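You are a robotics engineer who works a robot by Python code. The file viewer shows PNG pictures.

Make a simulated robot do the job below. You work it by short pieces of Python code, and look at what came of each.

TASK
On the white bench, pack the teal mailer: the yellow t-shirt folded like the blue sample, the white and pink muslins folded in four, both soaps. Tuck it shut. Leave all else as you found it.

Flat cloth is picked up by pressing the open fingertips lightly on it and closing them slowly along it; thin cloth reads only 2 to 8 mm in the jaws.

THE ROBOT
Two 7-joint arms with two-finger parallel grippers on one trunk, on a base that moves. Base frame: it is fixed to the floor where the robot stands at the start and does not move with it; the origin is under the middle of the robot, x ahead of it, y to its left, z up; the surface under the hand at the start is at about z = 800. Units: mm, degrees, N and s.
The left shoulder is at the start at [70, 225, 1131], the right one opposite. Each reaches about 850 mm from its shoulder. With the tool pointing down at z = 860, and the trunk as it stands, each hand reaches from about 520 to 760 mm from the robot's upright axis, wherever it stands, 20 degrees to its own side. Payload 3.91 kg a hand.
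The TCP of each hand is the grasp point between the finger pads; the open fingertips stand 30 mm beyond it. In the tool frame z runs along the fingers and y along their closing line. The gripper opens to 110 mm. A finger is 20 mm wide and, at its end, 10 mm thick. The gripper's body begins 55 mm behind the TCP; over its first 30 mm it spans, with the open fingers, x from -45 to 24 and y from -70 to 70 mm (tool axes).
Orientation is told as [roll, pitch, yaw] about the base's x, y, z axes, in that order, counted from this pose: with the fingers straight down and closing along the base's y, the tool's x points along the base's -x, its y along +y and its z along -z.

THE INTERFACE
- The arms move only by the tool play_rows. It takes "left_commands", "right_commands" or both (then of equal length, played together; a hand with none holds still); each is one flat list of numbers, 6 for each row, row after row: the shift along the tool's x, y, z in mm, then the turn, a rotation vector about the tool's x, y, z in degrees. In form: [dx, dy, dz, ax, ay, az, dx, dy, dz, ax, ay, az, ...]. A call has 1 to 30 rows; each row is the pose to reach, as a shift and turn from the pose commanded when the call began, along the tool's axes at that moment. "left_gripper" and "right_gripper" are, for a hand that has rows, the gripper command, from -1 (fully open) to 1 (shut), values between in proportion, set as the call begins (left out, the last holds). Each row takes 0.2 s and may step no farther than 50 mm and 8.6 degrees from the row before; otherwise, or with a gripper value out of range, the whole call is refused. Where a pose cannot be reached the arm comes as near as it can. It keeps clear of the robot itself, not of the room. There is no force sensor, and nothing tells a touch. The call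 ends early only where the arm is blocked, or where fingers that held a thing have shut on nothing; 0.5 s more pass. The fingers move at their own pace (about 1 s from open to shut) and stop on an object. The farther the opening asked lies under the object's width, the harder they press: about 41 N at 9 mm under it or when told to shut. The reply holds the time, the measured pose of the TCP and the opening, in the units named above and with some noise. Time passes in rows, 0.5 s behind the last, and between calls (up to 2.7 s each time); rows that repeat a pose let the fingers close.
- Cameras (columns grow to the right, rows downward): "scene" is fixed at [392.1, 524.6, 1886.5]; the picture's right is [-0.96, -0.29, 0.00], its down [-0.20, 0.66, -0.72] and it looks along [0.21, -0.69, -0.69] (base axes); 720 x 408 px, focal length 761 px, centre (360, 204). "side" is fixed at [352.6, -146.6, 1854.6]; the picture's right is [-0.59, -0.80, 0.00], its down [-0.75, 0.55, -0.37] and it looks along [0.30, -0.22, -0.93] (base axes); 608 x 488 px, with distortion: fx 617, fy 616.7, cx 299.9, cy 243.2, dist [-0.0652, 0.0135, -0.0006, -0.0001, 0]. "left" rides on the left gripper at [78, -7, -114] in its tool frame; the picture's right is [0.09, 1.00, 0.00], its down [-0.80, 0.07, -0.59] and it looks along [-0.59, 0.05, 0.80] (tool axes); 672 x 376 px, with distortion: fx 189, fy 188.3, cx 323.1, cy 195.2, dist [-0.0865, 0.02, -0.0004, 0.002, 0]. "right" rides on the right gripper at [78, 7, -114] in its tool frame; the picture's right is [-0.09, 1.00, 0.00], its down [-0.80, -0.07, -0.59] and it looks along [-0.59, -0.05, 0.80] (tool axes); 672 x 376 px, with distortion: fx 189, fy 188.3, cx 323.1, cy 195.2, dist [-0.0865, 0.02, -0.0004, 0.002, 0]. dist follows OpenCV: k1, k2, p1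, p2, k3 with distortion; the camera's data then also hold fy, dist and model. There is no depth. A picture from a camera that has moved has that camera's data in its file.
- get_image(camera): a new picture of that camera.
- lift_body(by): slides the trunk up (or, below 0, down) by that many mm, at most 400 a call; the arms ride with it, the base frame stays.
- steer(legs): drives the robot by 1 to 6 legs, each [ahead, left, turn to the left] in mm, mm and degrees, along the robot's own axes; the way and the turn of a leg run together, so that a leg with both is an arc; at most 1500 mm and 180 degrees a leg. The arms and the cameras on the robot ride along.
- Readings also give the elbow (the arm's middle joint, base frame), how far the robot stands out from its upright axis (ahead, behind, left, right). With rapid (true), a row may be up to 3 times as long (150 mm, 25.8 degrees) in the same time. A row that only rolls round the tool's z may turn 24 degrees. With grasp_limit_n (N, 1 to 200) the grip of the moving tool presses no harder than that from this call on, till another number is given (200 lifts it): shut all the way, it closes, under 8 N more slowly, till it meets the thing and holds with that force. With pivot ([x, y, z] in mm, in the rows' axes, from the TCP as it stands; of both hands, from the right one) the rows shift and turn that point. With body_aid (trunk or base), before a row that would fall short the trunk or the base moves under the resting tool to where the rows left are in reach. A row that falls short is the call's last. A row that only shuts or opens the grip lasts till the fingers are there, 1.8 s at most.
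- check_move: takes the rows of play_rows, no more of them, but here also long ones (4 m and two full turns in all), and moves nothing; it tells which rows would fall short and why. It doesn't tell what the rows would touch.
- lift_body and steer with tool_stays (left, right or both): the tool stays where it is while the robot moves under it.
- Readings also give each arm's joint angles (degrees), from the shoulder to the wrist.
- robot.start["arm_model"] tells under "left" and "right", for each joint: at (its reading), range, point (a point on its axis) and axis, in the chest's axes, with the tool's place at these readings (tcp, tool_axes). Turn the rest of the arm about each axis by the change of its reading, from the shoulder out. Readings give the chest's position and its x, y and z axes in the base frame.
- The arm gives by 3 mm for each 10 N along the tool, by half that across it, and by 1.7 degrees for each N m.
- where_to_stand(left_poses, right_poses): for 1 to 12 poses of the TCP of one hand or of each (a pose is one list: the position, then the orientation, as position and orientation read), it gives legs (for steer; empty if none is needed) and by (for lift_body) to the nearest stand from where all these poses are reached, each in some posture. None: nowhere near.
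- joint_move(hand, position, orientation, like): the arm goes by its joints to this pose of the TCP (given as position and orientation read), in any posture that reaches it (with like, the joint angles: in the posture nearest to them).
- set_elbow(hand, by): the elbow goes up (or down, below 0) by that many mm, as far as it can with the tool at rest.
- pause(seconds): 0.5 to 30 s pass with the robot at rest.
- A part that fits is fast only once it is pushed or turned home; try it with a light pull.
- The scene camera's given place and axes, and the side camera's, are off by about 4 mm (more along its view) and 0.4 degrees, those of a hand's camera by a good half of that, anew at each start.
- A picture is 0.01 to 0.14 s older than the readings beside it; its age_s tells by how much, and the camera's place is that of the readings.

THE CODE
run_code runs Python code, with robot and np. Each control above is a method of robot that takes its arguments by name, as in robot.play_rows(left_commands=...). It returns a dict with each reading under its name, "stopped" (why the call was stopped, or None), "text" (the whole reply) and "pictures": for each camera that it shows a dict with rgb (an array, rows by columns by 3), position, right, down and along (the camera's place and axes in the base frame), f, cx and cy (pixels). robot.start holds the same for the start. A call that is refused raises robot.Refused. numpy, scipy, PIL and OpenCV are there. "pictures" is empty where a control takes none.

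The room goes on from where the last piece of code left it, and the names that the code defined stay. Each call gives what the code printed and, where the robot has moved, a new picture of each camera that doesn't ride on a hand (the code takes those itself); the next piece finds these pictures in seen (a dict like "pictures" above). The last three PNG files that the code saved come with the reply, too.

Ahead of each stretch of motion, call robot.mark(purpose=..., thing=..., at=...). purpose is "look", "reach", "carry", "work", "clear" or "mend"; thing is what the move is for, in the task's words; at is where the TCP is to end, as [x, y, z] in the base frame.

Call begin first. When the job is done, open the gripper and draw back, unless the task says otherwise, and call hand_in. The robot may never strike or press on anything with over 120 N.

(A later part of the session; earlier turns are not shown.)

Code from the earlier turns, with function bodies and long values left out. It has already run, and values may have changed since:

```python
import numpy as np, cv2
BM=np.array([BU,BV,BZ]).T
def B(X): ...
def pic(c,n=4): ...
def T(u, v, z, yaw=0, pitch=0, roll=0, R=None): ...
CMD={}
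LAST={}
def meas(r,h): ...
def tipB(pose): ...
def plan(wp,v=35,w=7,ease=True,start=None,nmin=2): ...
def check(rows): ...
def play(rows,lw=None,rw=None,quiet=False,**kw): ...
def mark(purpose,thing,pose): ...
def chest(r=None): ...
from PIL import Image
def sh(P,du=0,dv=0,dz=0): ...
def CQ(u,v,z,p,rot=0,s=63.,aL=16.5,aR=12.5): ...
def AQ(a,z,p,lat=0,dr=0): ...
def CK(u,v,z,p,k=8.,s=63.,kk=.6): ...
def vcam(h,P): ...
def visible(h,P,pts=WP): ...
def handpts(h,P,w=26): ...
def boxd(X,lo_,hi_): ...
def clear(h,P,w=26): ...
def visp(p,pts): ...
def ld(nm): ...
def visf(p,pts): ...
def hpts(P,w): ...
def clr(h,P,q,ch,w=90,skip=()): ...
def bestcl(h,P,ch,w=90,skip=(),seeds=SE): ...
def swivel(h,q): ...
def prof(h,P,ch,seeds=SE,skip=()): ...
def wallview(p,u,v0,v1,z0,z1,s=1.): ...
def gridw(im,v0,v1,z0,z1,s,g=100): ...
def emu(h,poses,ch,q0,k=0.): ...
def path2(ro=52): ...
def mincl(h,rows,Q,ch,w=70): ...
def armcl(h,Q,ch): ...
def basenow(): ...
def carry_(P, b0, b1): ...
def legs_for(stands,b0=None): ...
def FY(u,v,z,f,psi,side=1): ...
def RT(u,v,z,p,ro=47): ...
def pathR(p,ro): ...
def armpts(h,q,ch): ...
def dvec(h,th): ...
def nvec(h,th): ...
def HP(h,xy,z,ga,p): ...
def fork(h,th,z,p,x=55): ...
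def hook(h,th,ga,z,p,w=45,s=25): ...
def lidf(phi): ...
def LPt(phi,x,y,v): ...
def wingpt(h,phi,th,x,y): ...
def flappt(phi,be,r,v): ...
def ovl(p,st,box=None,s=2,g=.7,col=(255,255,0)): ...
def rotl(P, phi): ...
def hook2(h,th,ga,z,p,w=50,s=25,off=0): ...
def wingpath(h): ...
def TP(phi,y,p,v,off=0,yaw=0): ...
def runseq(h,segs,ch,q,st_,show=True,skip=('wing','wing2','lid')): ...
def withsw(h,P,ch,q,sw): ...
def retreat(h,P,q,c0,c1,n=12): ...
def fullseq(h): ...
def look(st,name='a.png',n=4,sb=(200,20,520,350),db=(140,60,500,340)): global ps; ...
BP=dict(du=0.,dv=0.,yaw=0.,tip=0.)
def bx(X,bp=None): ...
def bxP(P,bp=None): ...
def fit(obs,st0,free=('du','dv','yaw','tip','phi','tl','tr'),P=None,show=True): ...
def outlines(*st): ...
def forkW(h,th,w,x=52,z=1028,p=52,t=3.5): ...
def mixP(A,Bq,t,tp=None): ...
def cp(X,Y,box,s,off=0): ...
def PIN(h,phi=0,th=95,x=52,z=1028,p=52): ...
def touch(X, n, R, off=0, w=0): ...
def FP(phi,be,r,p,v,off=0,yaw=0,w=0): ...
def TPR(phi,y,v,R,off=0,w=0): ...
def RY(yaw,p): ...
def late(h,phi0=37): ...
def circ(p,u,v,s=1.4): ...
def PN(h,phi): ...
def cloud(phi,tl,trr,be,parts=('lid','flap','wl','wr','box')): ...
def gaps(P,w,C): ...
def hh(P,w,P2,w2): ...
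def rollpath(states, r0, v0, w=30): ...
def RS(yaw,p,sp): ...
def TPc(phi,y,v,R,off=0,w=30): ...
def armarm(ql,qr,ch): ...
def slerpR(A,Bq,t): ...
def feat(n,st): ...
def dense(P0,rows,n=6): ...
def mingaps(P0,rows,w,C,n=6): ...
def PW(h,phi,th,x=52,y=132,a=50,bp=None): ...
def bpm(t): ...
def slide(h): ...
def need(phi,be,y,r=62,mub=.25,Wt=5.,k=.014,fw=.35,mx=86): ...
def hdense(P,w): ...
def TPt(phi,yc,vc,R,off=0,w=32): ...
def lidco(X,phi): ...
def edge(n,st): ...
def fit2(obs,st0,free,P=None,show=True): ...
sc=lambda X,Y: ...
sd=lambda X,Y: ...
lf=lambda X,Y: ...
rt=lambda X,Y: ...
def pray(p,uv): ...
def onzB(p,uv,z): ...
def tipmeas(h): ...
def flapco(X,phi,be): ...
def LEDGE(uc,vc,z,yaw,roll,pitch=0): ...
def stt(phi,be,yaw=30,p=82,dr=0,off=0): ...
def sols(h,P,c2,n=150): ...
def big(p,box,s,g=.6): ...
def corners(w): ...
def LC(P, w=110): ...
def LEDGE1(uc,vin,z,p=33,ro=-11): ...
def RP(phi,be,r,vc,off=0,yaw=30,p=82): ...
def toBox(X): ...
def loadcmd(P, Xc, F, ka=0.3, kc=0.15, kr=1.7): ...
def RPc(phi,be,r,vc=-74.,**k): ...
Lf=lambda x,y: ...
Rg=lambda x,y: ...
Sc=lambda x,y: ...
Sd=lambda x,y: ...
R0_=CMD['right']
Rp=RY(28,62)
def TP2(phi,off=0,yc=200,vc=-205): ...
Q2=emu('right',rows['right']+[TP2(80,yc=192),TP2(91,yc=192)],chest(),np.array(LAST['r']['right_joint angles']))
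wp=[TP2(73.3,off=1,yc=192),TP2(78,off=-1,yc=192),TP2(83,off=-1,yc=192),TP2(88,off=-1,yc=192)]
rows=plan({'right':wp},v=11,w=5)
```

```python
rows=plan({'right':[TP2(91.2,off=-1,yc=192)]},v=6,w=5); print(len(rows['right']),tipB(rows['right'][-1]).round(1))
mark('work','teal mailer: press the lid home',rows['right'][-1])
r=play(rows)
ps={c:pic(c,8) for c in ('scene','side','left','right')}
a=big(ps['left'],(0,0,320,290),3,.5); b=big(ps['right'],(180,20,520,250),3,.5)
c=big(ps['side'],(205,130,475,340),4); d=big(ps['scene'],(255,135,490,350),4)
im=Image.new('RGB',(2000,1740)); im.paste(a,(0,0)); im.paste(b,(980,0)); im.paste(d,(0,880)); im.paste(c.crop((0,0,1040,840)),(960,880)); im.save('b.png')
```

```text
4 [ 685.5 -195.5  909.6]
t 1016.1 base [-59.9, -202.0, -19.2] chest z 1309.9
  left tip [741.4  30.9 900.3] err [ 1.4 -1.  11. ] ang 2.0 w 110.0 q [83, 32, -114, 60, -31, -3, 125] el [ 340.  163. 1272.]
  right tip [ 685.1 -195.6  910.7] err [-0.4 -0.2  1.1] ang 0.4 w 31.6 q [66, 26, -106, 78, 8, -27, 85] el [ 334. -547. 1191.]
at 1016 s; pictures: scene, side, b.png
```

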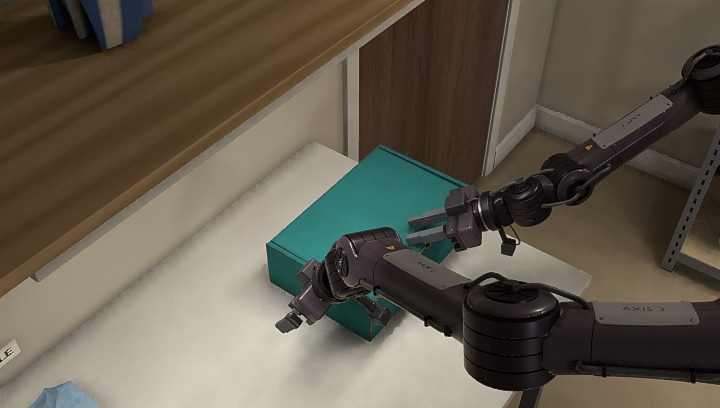

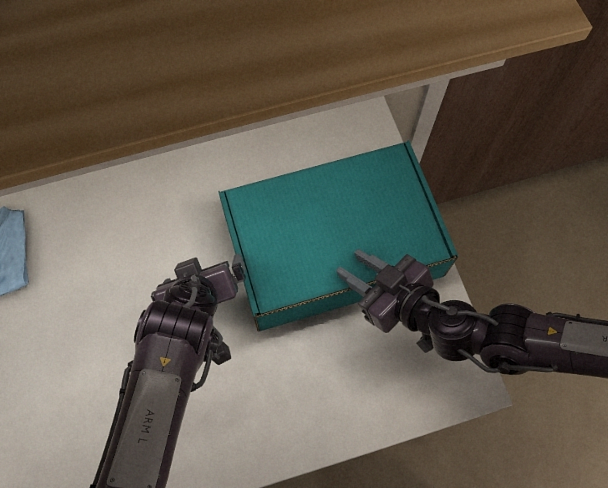

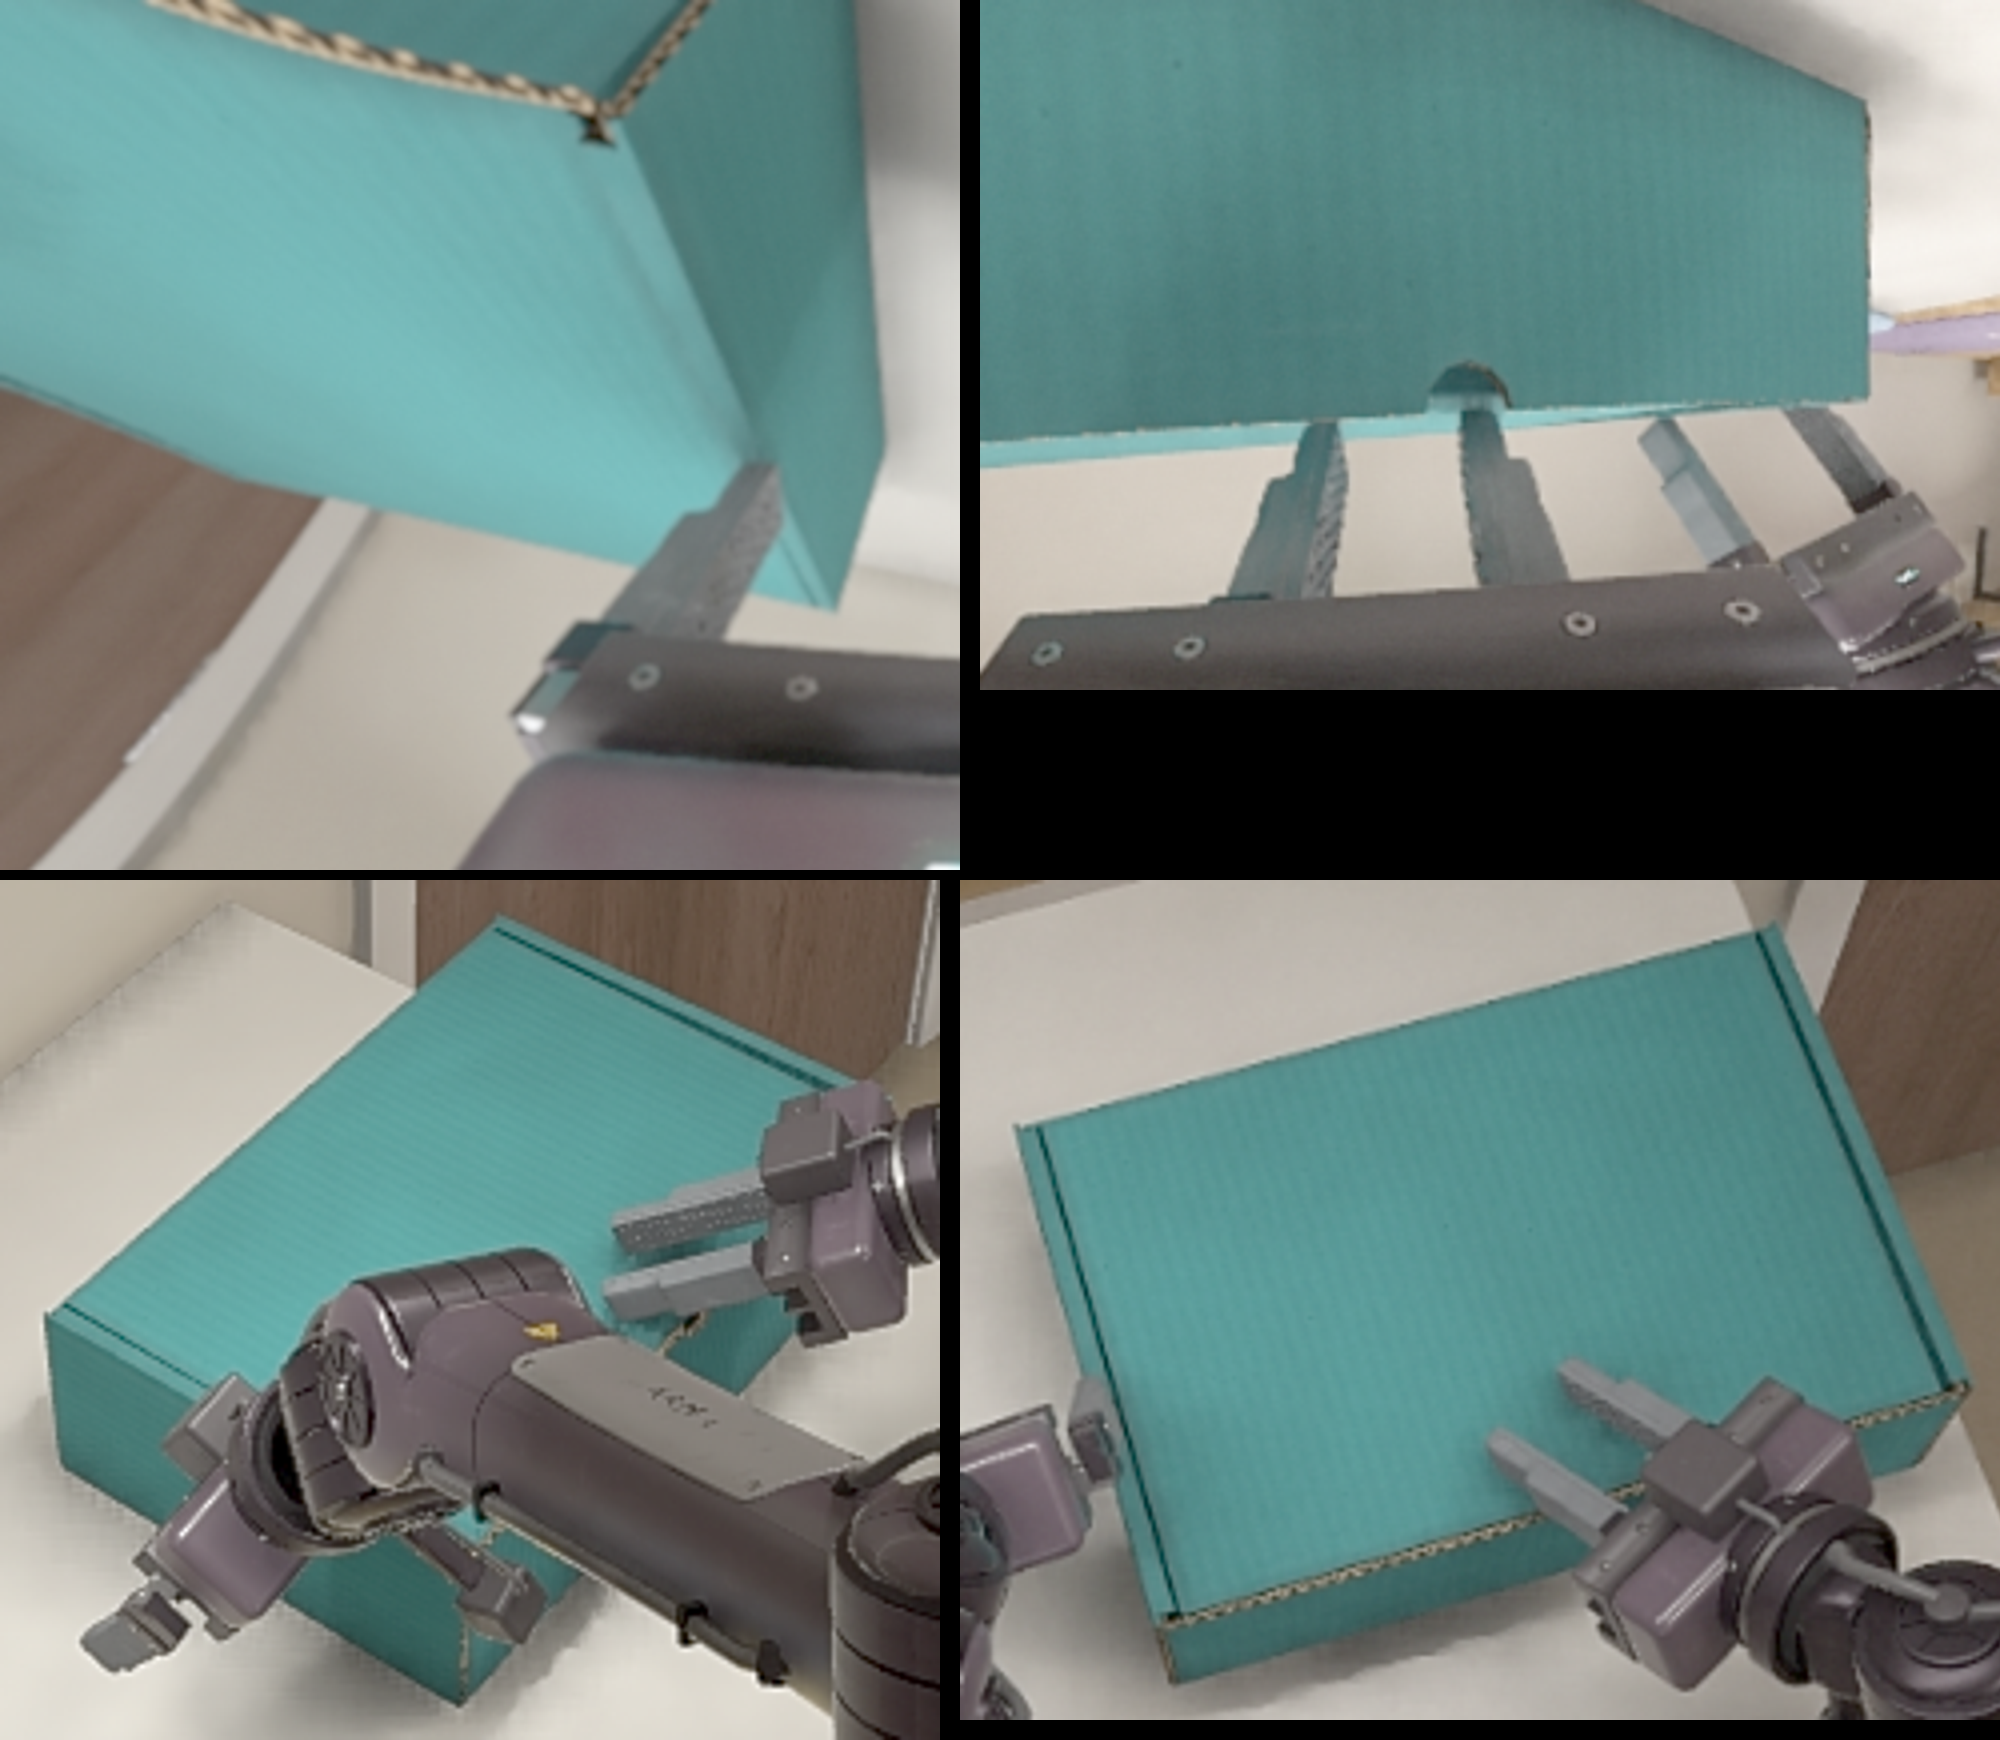

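```python
La=meas(LAST['r'],'left'); R0_=CMD['right']
wp={'left':[sh(La,0,0,5),sh(La,-12,10,35),sh(La,-110,55,115)],
    'right':[sh(R0_,0,0,14),sh(R0_,-16,-6,48),sh(R0_,-115,-55,115)]}
rows=plan(wp,v=[10,22,38],w=5); t=check(rows); print(len(rows['left']),t)
C=cloud(90.5,90,90,89.5)
print([tuple(x[0] for x in g) for g in mingaps(CMD['left'],rows['left'],110,C)]); print([tuple(x[0] for x in g) for g in mingaps(R0_,rows['right'],110,C)])
ch=chest(); Q1=emu('left',rows['left'],ch,np.array(LAST['r']['left_joint angles'])); Q2=emu('right',rows['right'],ch,np.array(LAST['r']['right_joint angles']))
print(Q1[-1][0].round(),Q2[-1][0].round(),clr('left',rows['left'][-1],Q1[-1][0],ch,110,skip=('wing','wing2','lid')),clr('right',rows['right'][-1],Q2[-1][0],ch,110,skip=('wing','wing2','lid')))
assert 'every row is in reach' in t
mark('clear','teal mailer',rows['right'][-1])
r=play(rows,rw=110)
ps={c:pic(c,8) for c in ('scene','side','left','right')}
psA=ps
def sheet(ps,name):
    a=big(ps['left'],(0,0,480,280),2,.6); b=big(ps['right'],(100,0,600,280),2,.6)
    c=big(ps['side'],(205,130,475,340),4); d=big(ps['scene'],(255,135,490,350),4)
    im=Image.new('RGB',(2000,1430)); im.paste(a,(0,0)); im.paste(b,(980,0)); im.paste(d,(0,570)); im.paste(c.crop((0,0,1040,840)),(960,570)); im.save(name)
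sheet(ps,'b.png')
```

```text
9 every row is in reach
[(1.6, 50.9, 77.1), (1.4, 54.5, 79.1), (1.7, 64.0, 85.7), (13.6, 77.2, 97.1), (31.4, 94.6, 116.4), (50.2, 113.8, 139.9), (71.5, 135.3, 169.6), (95.1, 162.7, 204.9), (117.0, 190.9, 238.1)]
[(1.4, 24.3, 75.0), (2.1, 26.8, 75.4), (9.2, 35.0, 77.5), (21.1, 49.0, 85.1), (40.4, 69.9, 102.7), (60.4, 91.4, 123.7), (76.5, 116.2, 150.7), (93.4, 145.1, 183.1), (113.6, 172.5, 213.6)]
[ 101.   61. -113.   98.  -44.  -10.  127.] [  74.   53. -105.  118.    2.  -40.   84.] (158, 'box-hand') (148, 'box-hand')
t 1019.0 base [-59.9, -202.0, -19.2] chest z 1310.4
  left tip [ 630.7   85.9 1016.6] err [-0.6 -0.1  1.2] ang 0.3 w 110.0 q [101, 62, -113, 99, -45, -11, 127] el [ 235.  274. 1333.]
  right tip [ 569.4 -250.  1024.5] err [-1.2  0.4 -0.1] ang 0.3 w 110.0 q [74, 53, -105, 119, 1, -41, 84] el [ 271. -659. 1251.]
at 1019 s; pictures: scene, side, b.png
```

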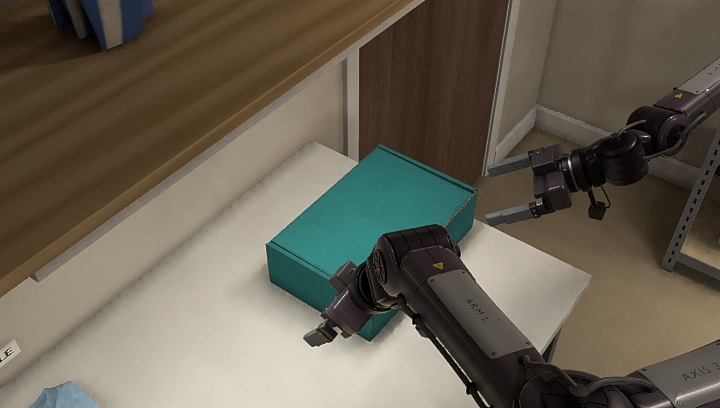

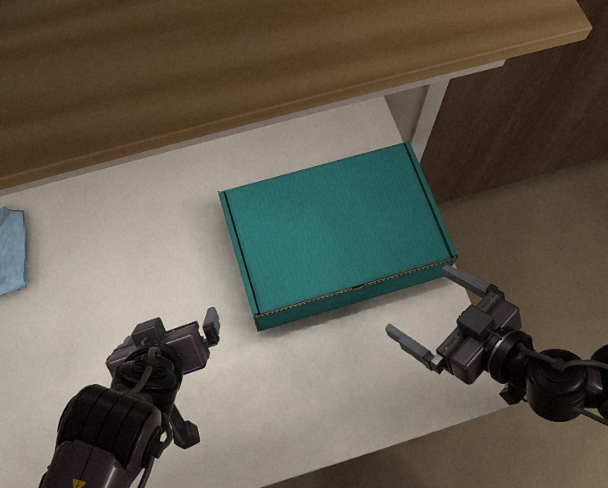

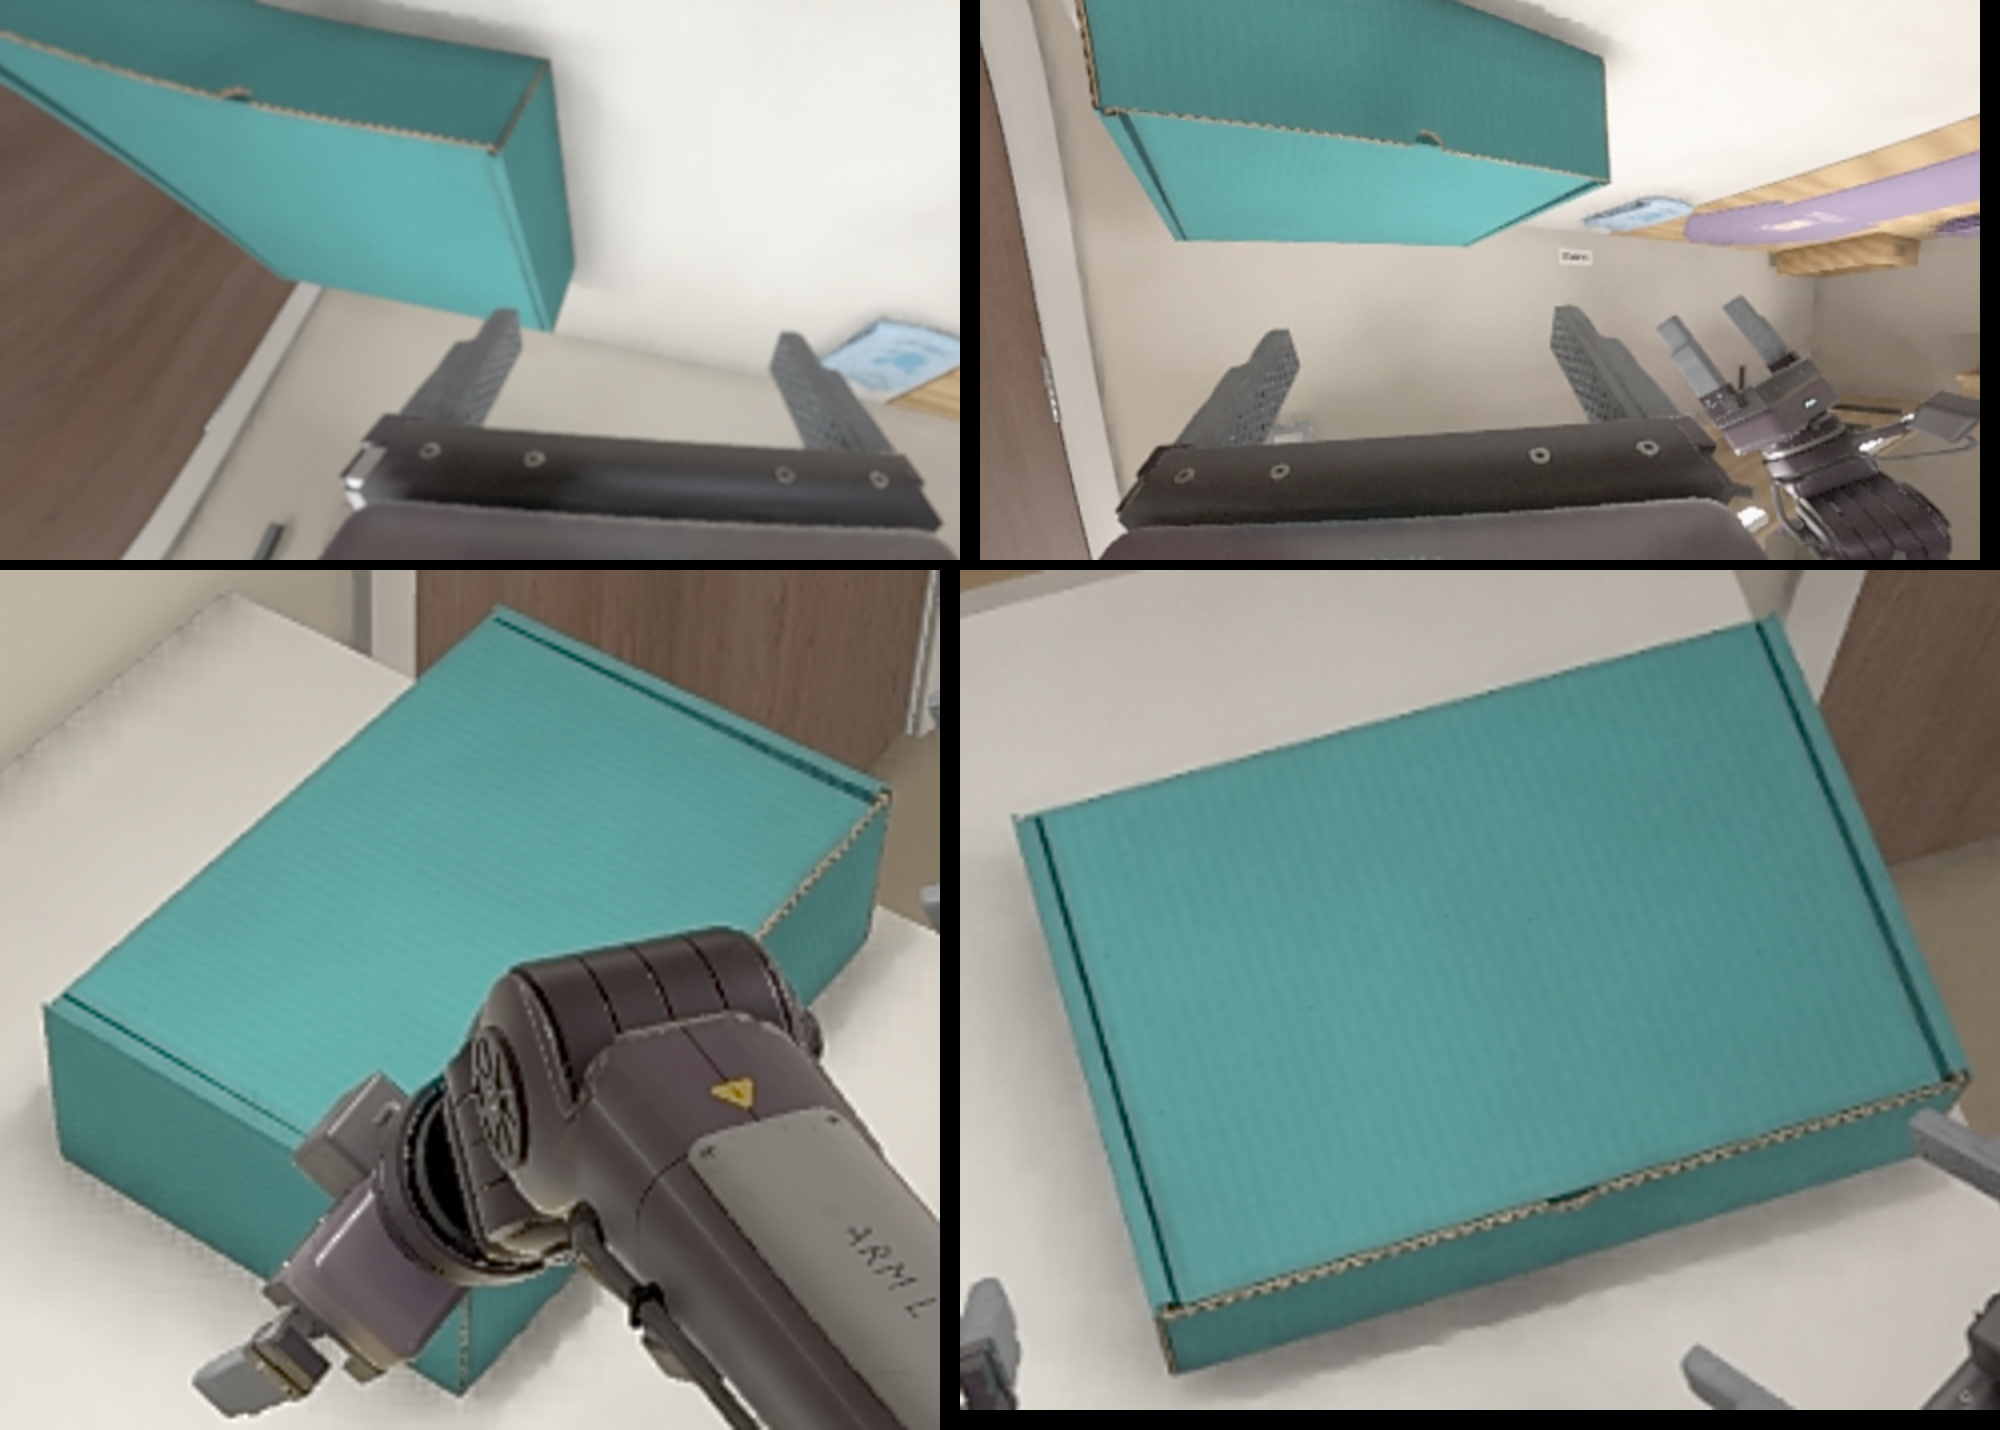

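```python
r=robot.pause(seconds=10); LAST['r']=r
ps={c:pic(c,8) for c in ('scene','side','left','right')}
a=big(psA['scene'],(420,160,490,240),7); b=big(ps['scene'],(420,160,490,240),7)
c=big(psA['right'],(130,20,440,130),3); d=big(ps['right'],(130,20,440,130),3)
im=Image.new('RGB',(1950,680)); im.paste(a,(0,0)); im.paste(b,(500,0)); im.paste(c,(1010,0)); im.paste(d,(1010,340)); im.save('a.png')
s0=Image.open('s0_scene.png').convert('RGB'); s1=Image.open('s0_side.png').convert('RGB'); print(s0.size,s1.size)
P0=robot.start['pictures']
im=Image.new('RGB',(1450,910))
im.paste(Image.fromarray(np.asarray(P0['scene']['rgb']).astype(np.uint8)),(0,0)); im.paste(Image.fromarray(np.asarray(ps['scene']['rgb']).astype(np.uint8)),(730,0))
im.paste(Image.fromarray(np.asarray(P0['side']['rgb']).astype(np.uint8)),(0,415)); im.paste(Image.fromarray(np.asarray(ps['side']['rgb']).astype(np.uint8)),(730,415)); im.save('b.png')
```

```text
(1440, 816) (1216, 976)
at 1029 s; pictures: scene, side, a.png, b.png
```

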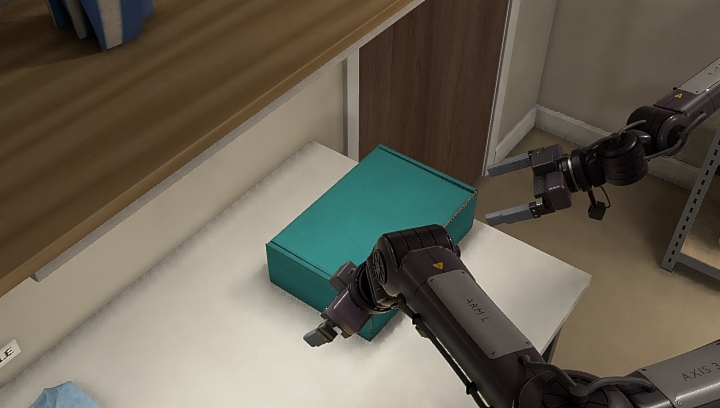

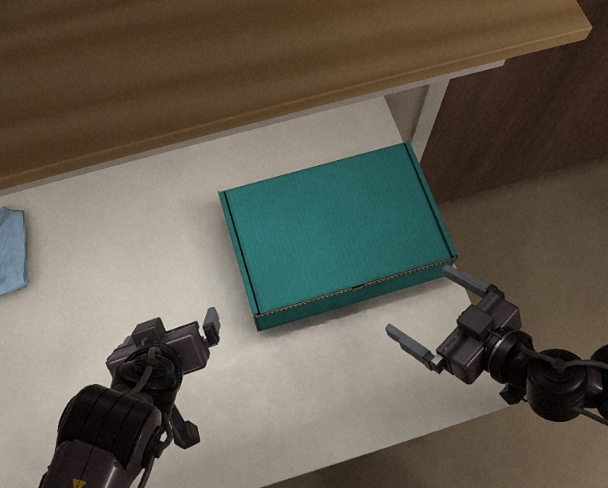

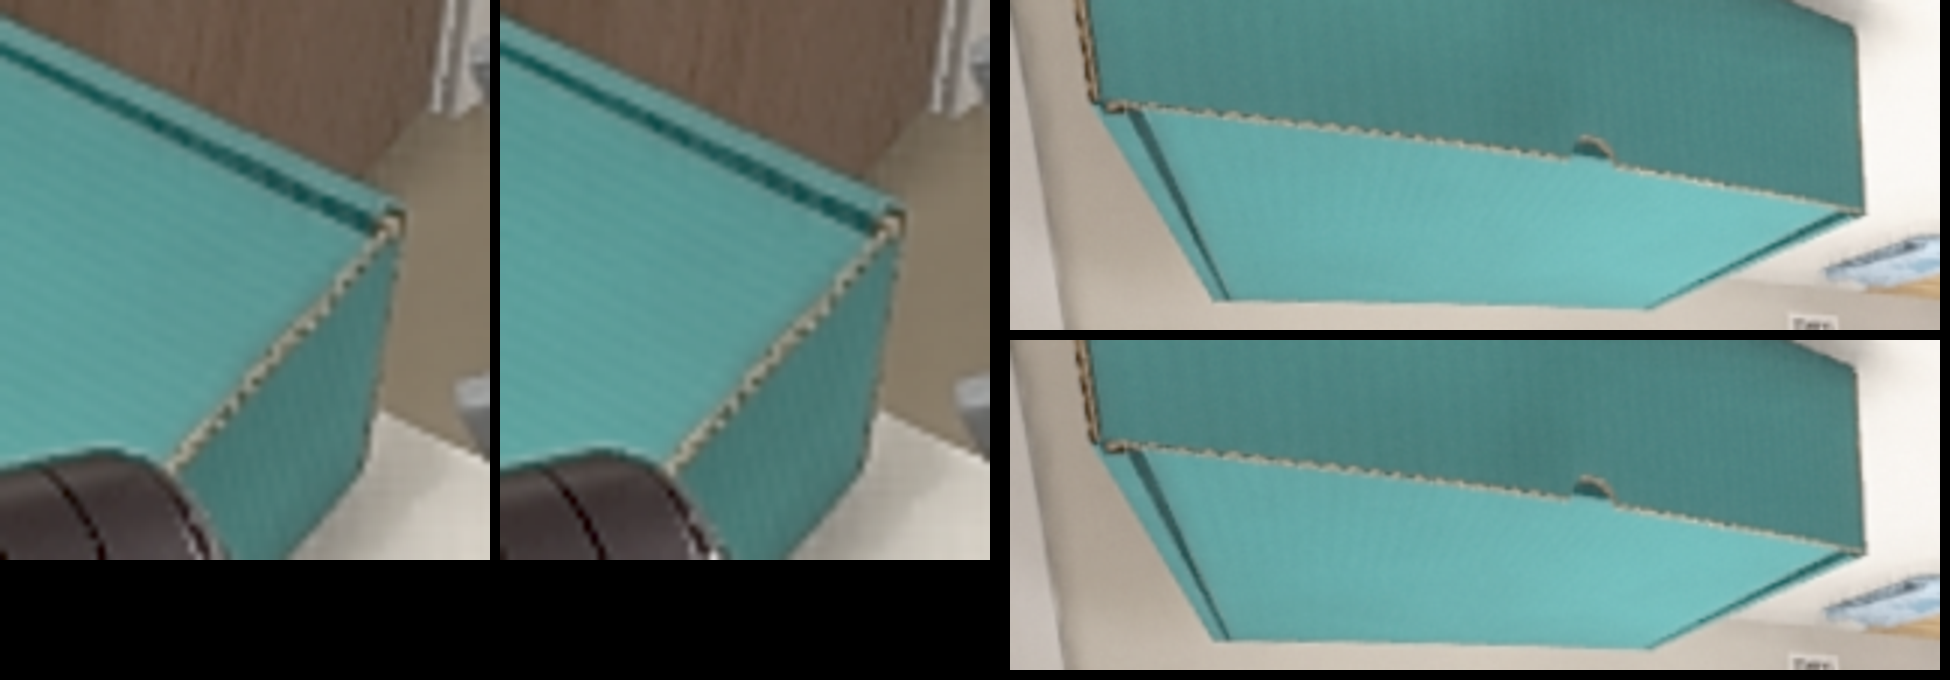

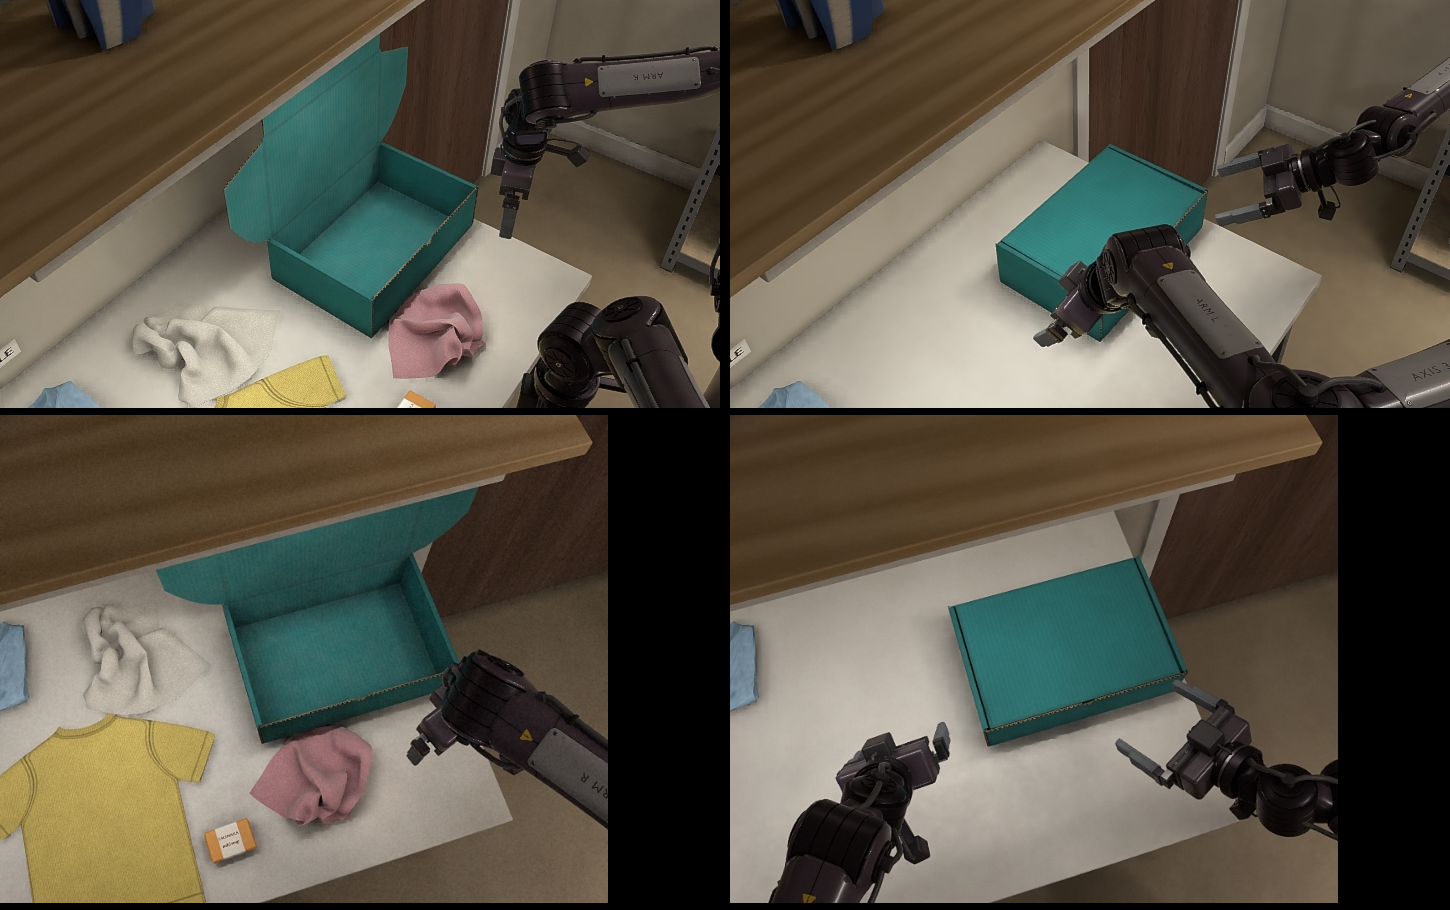

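Request:
hand_in()

```text
Handed in.
```

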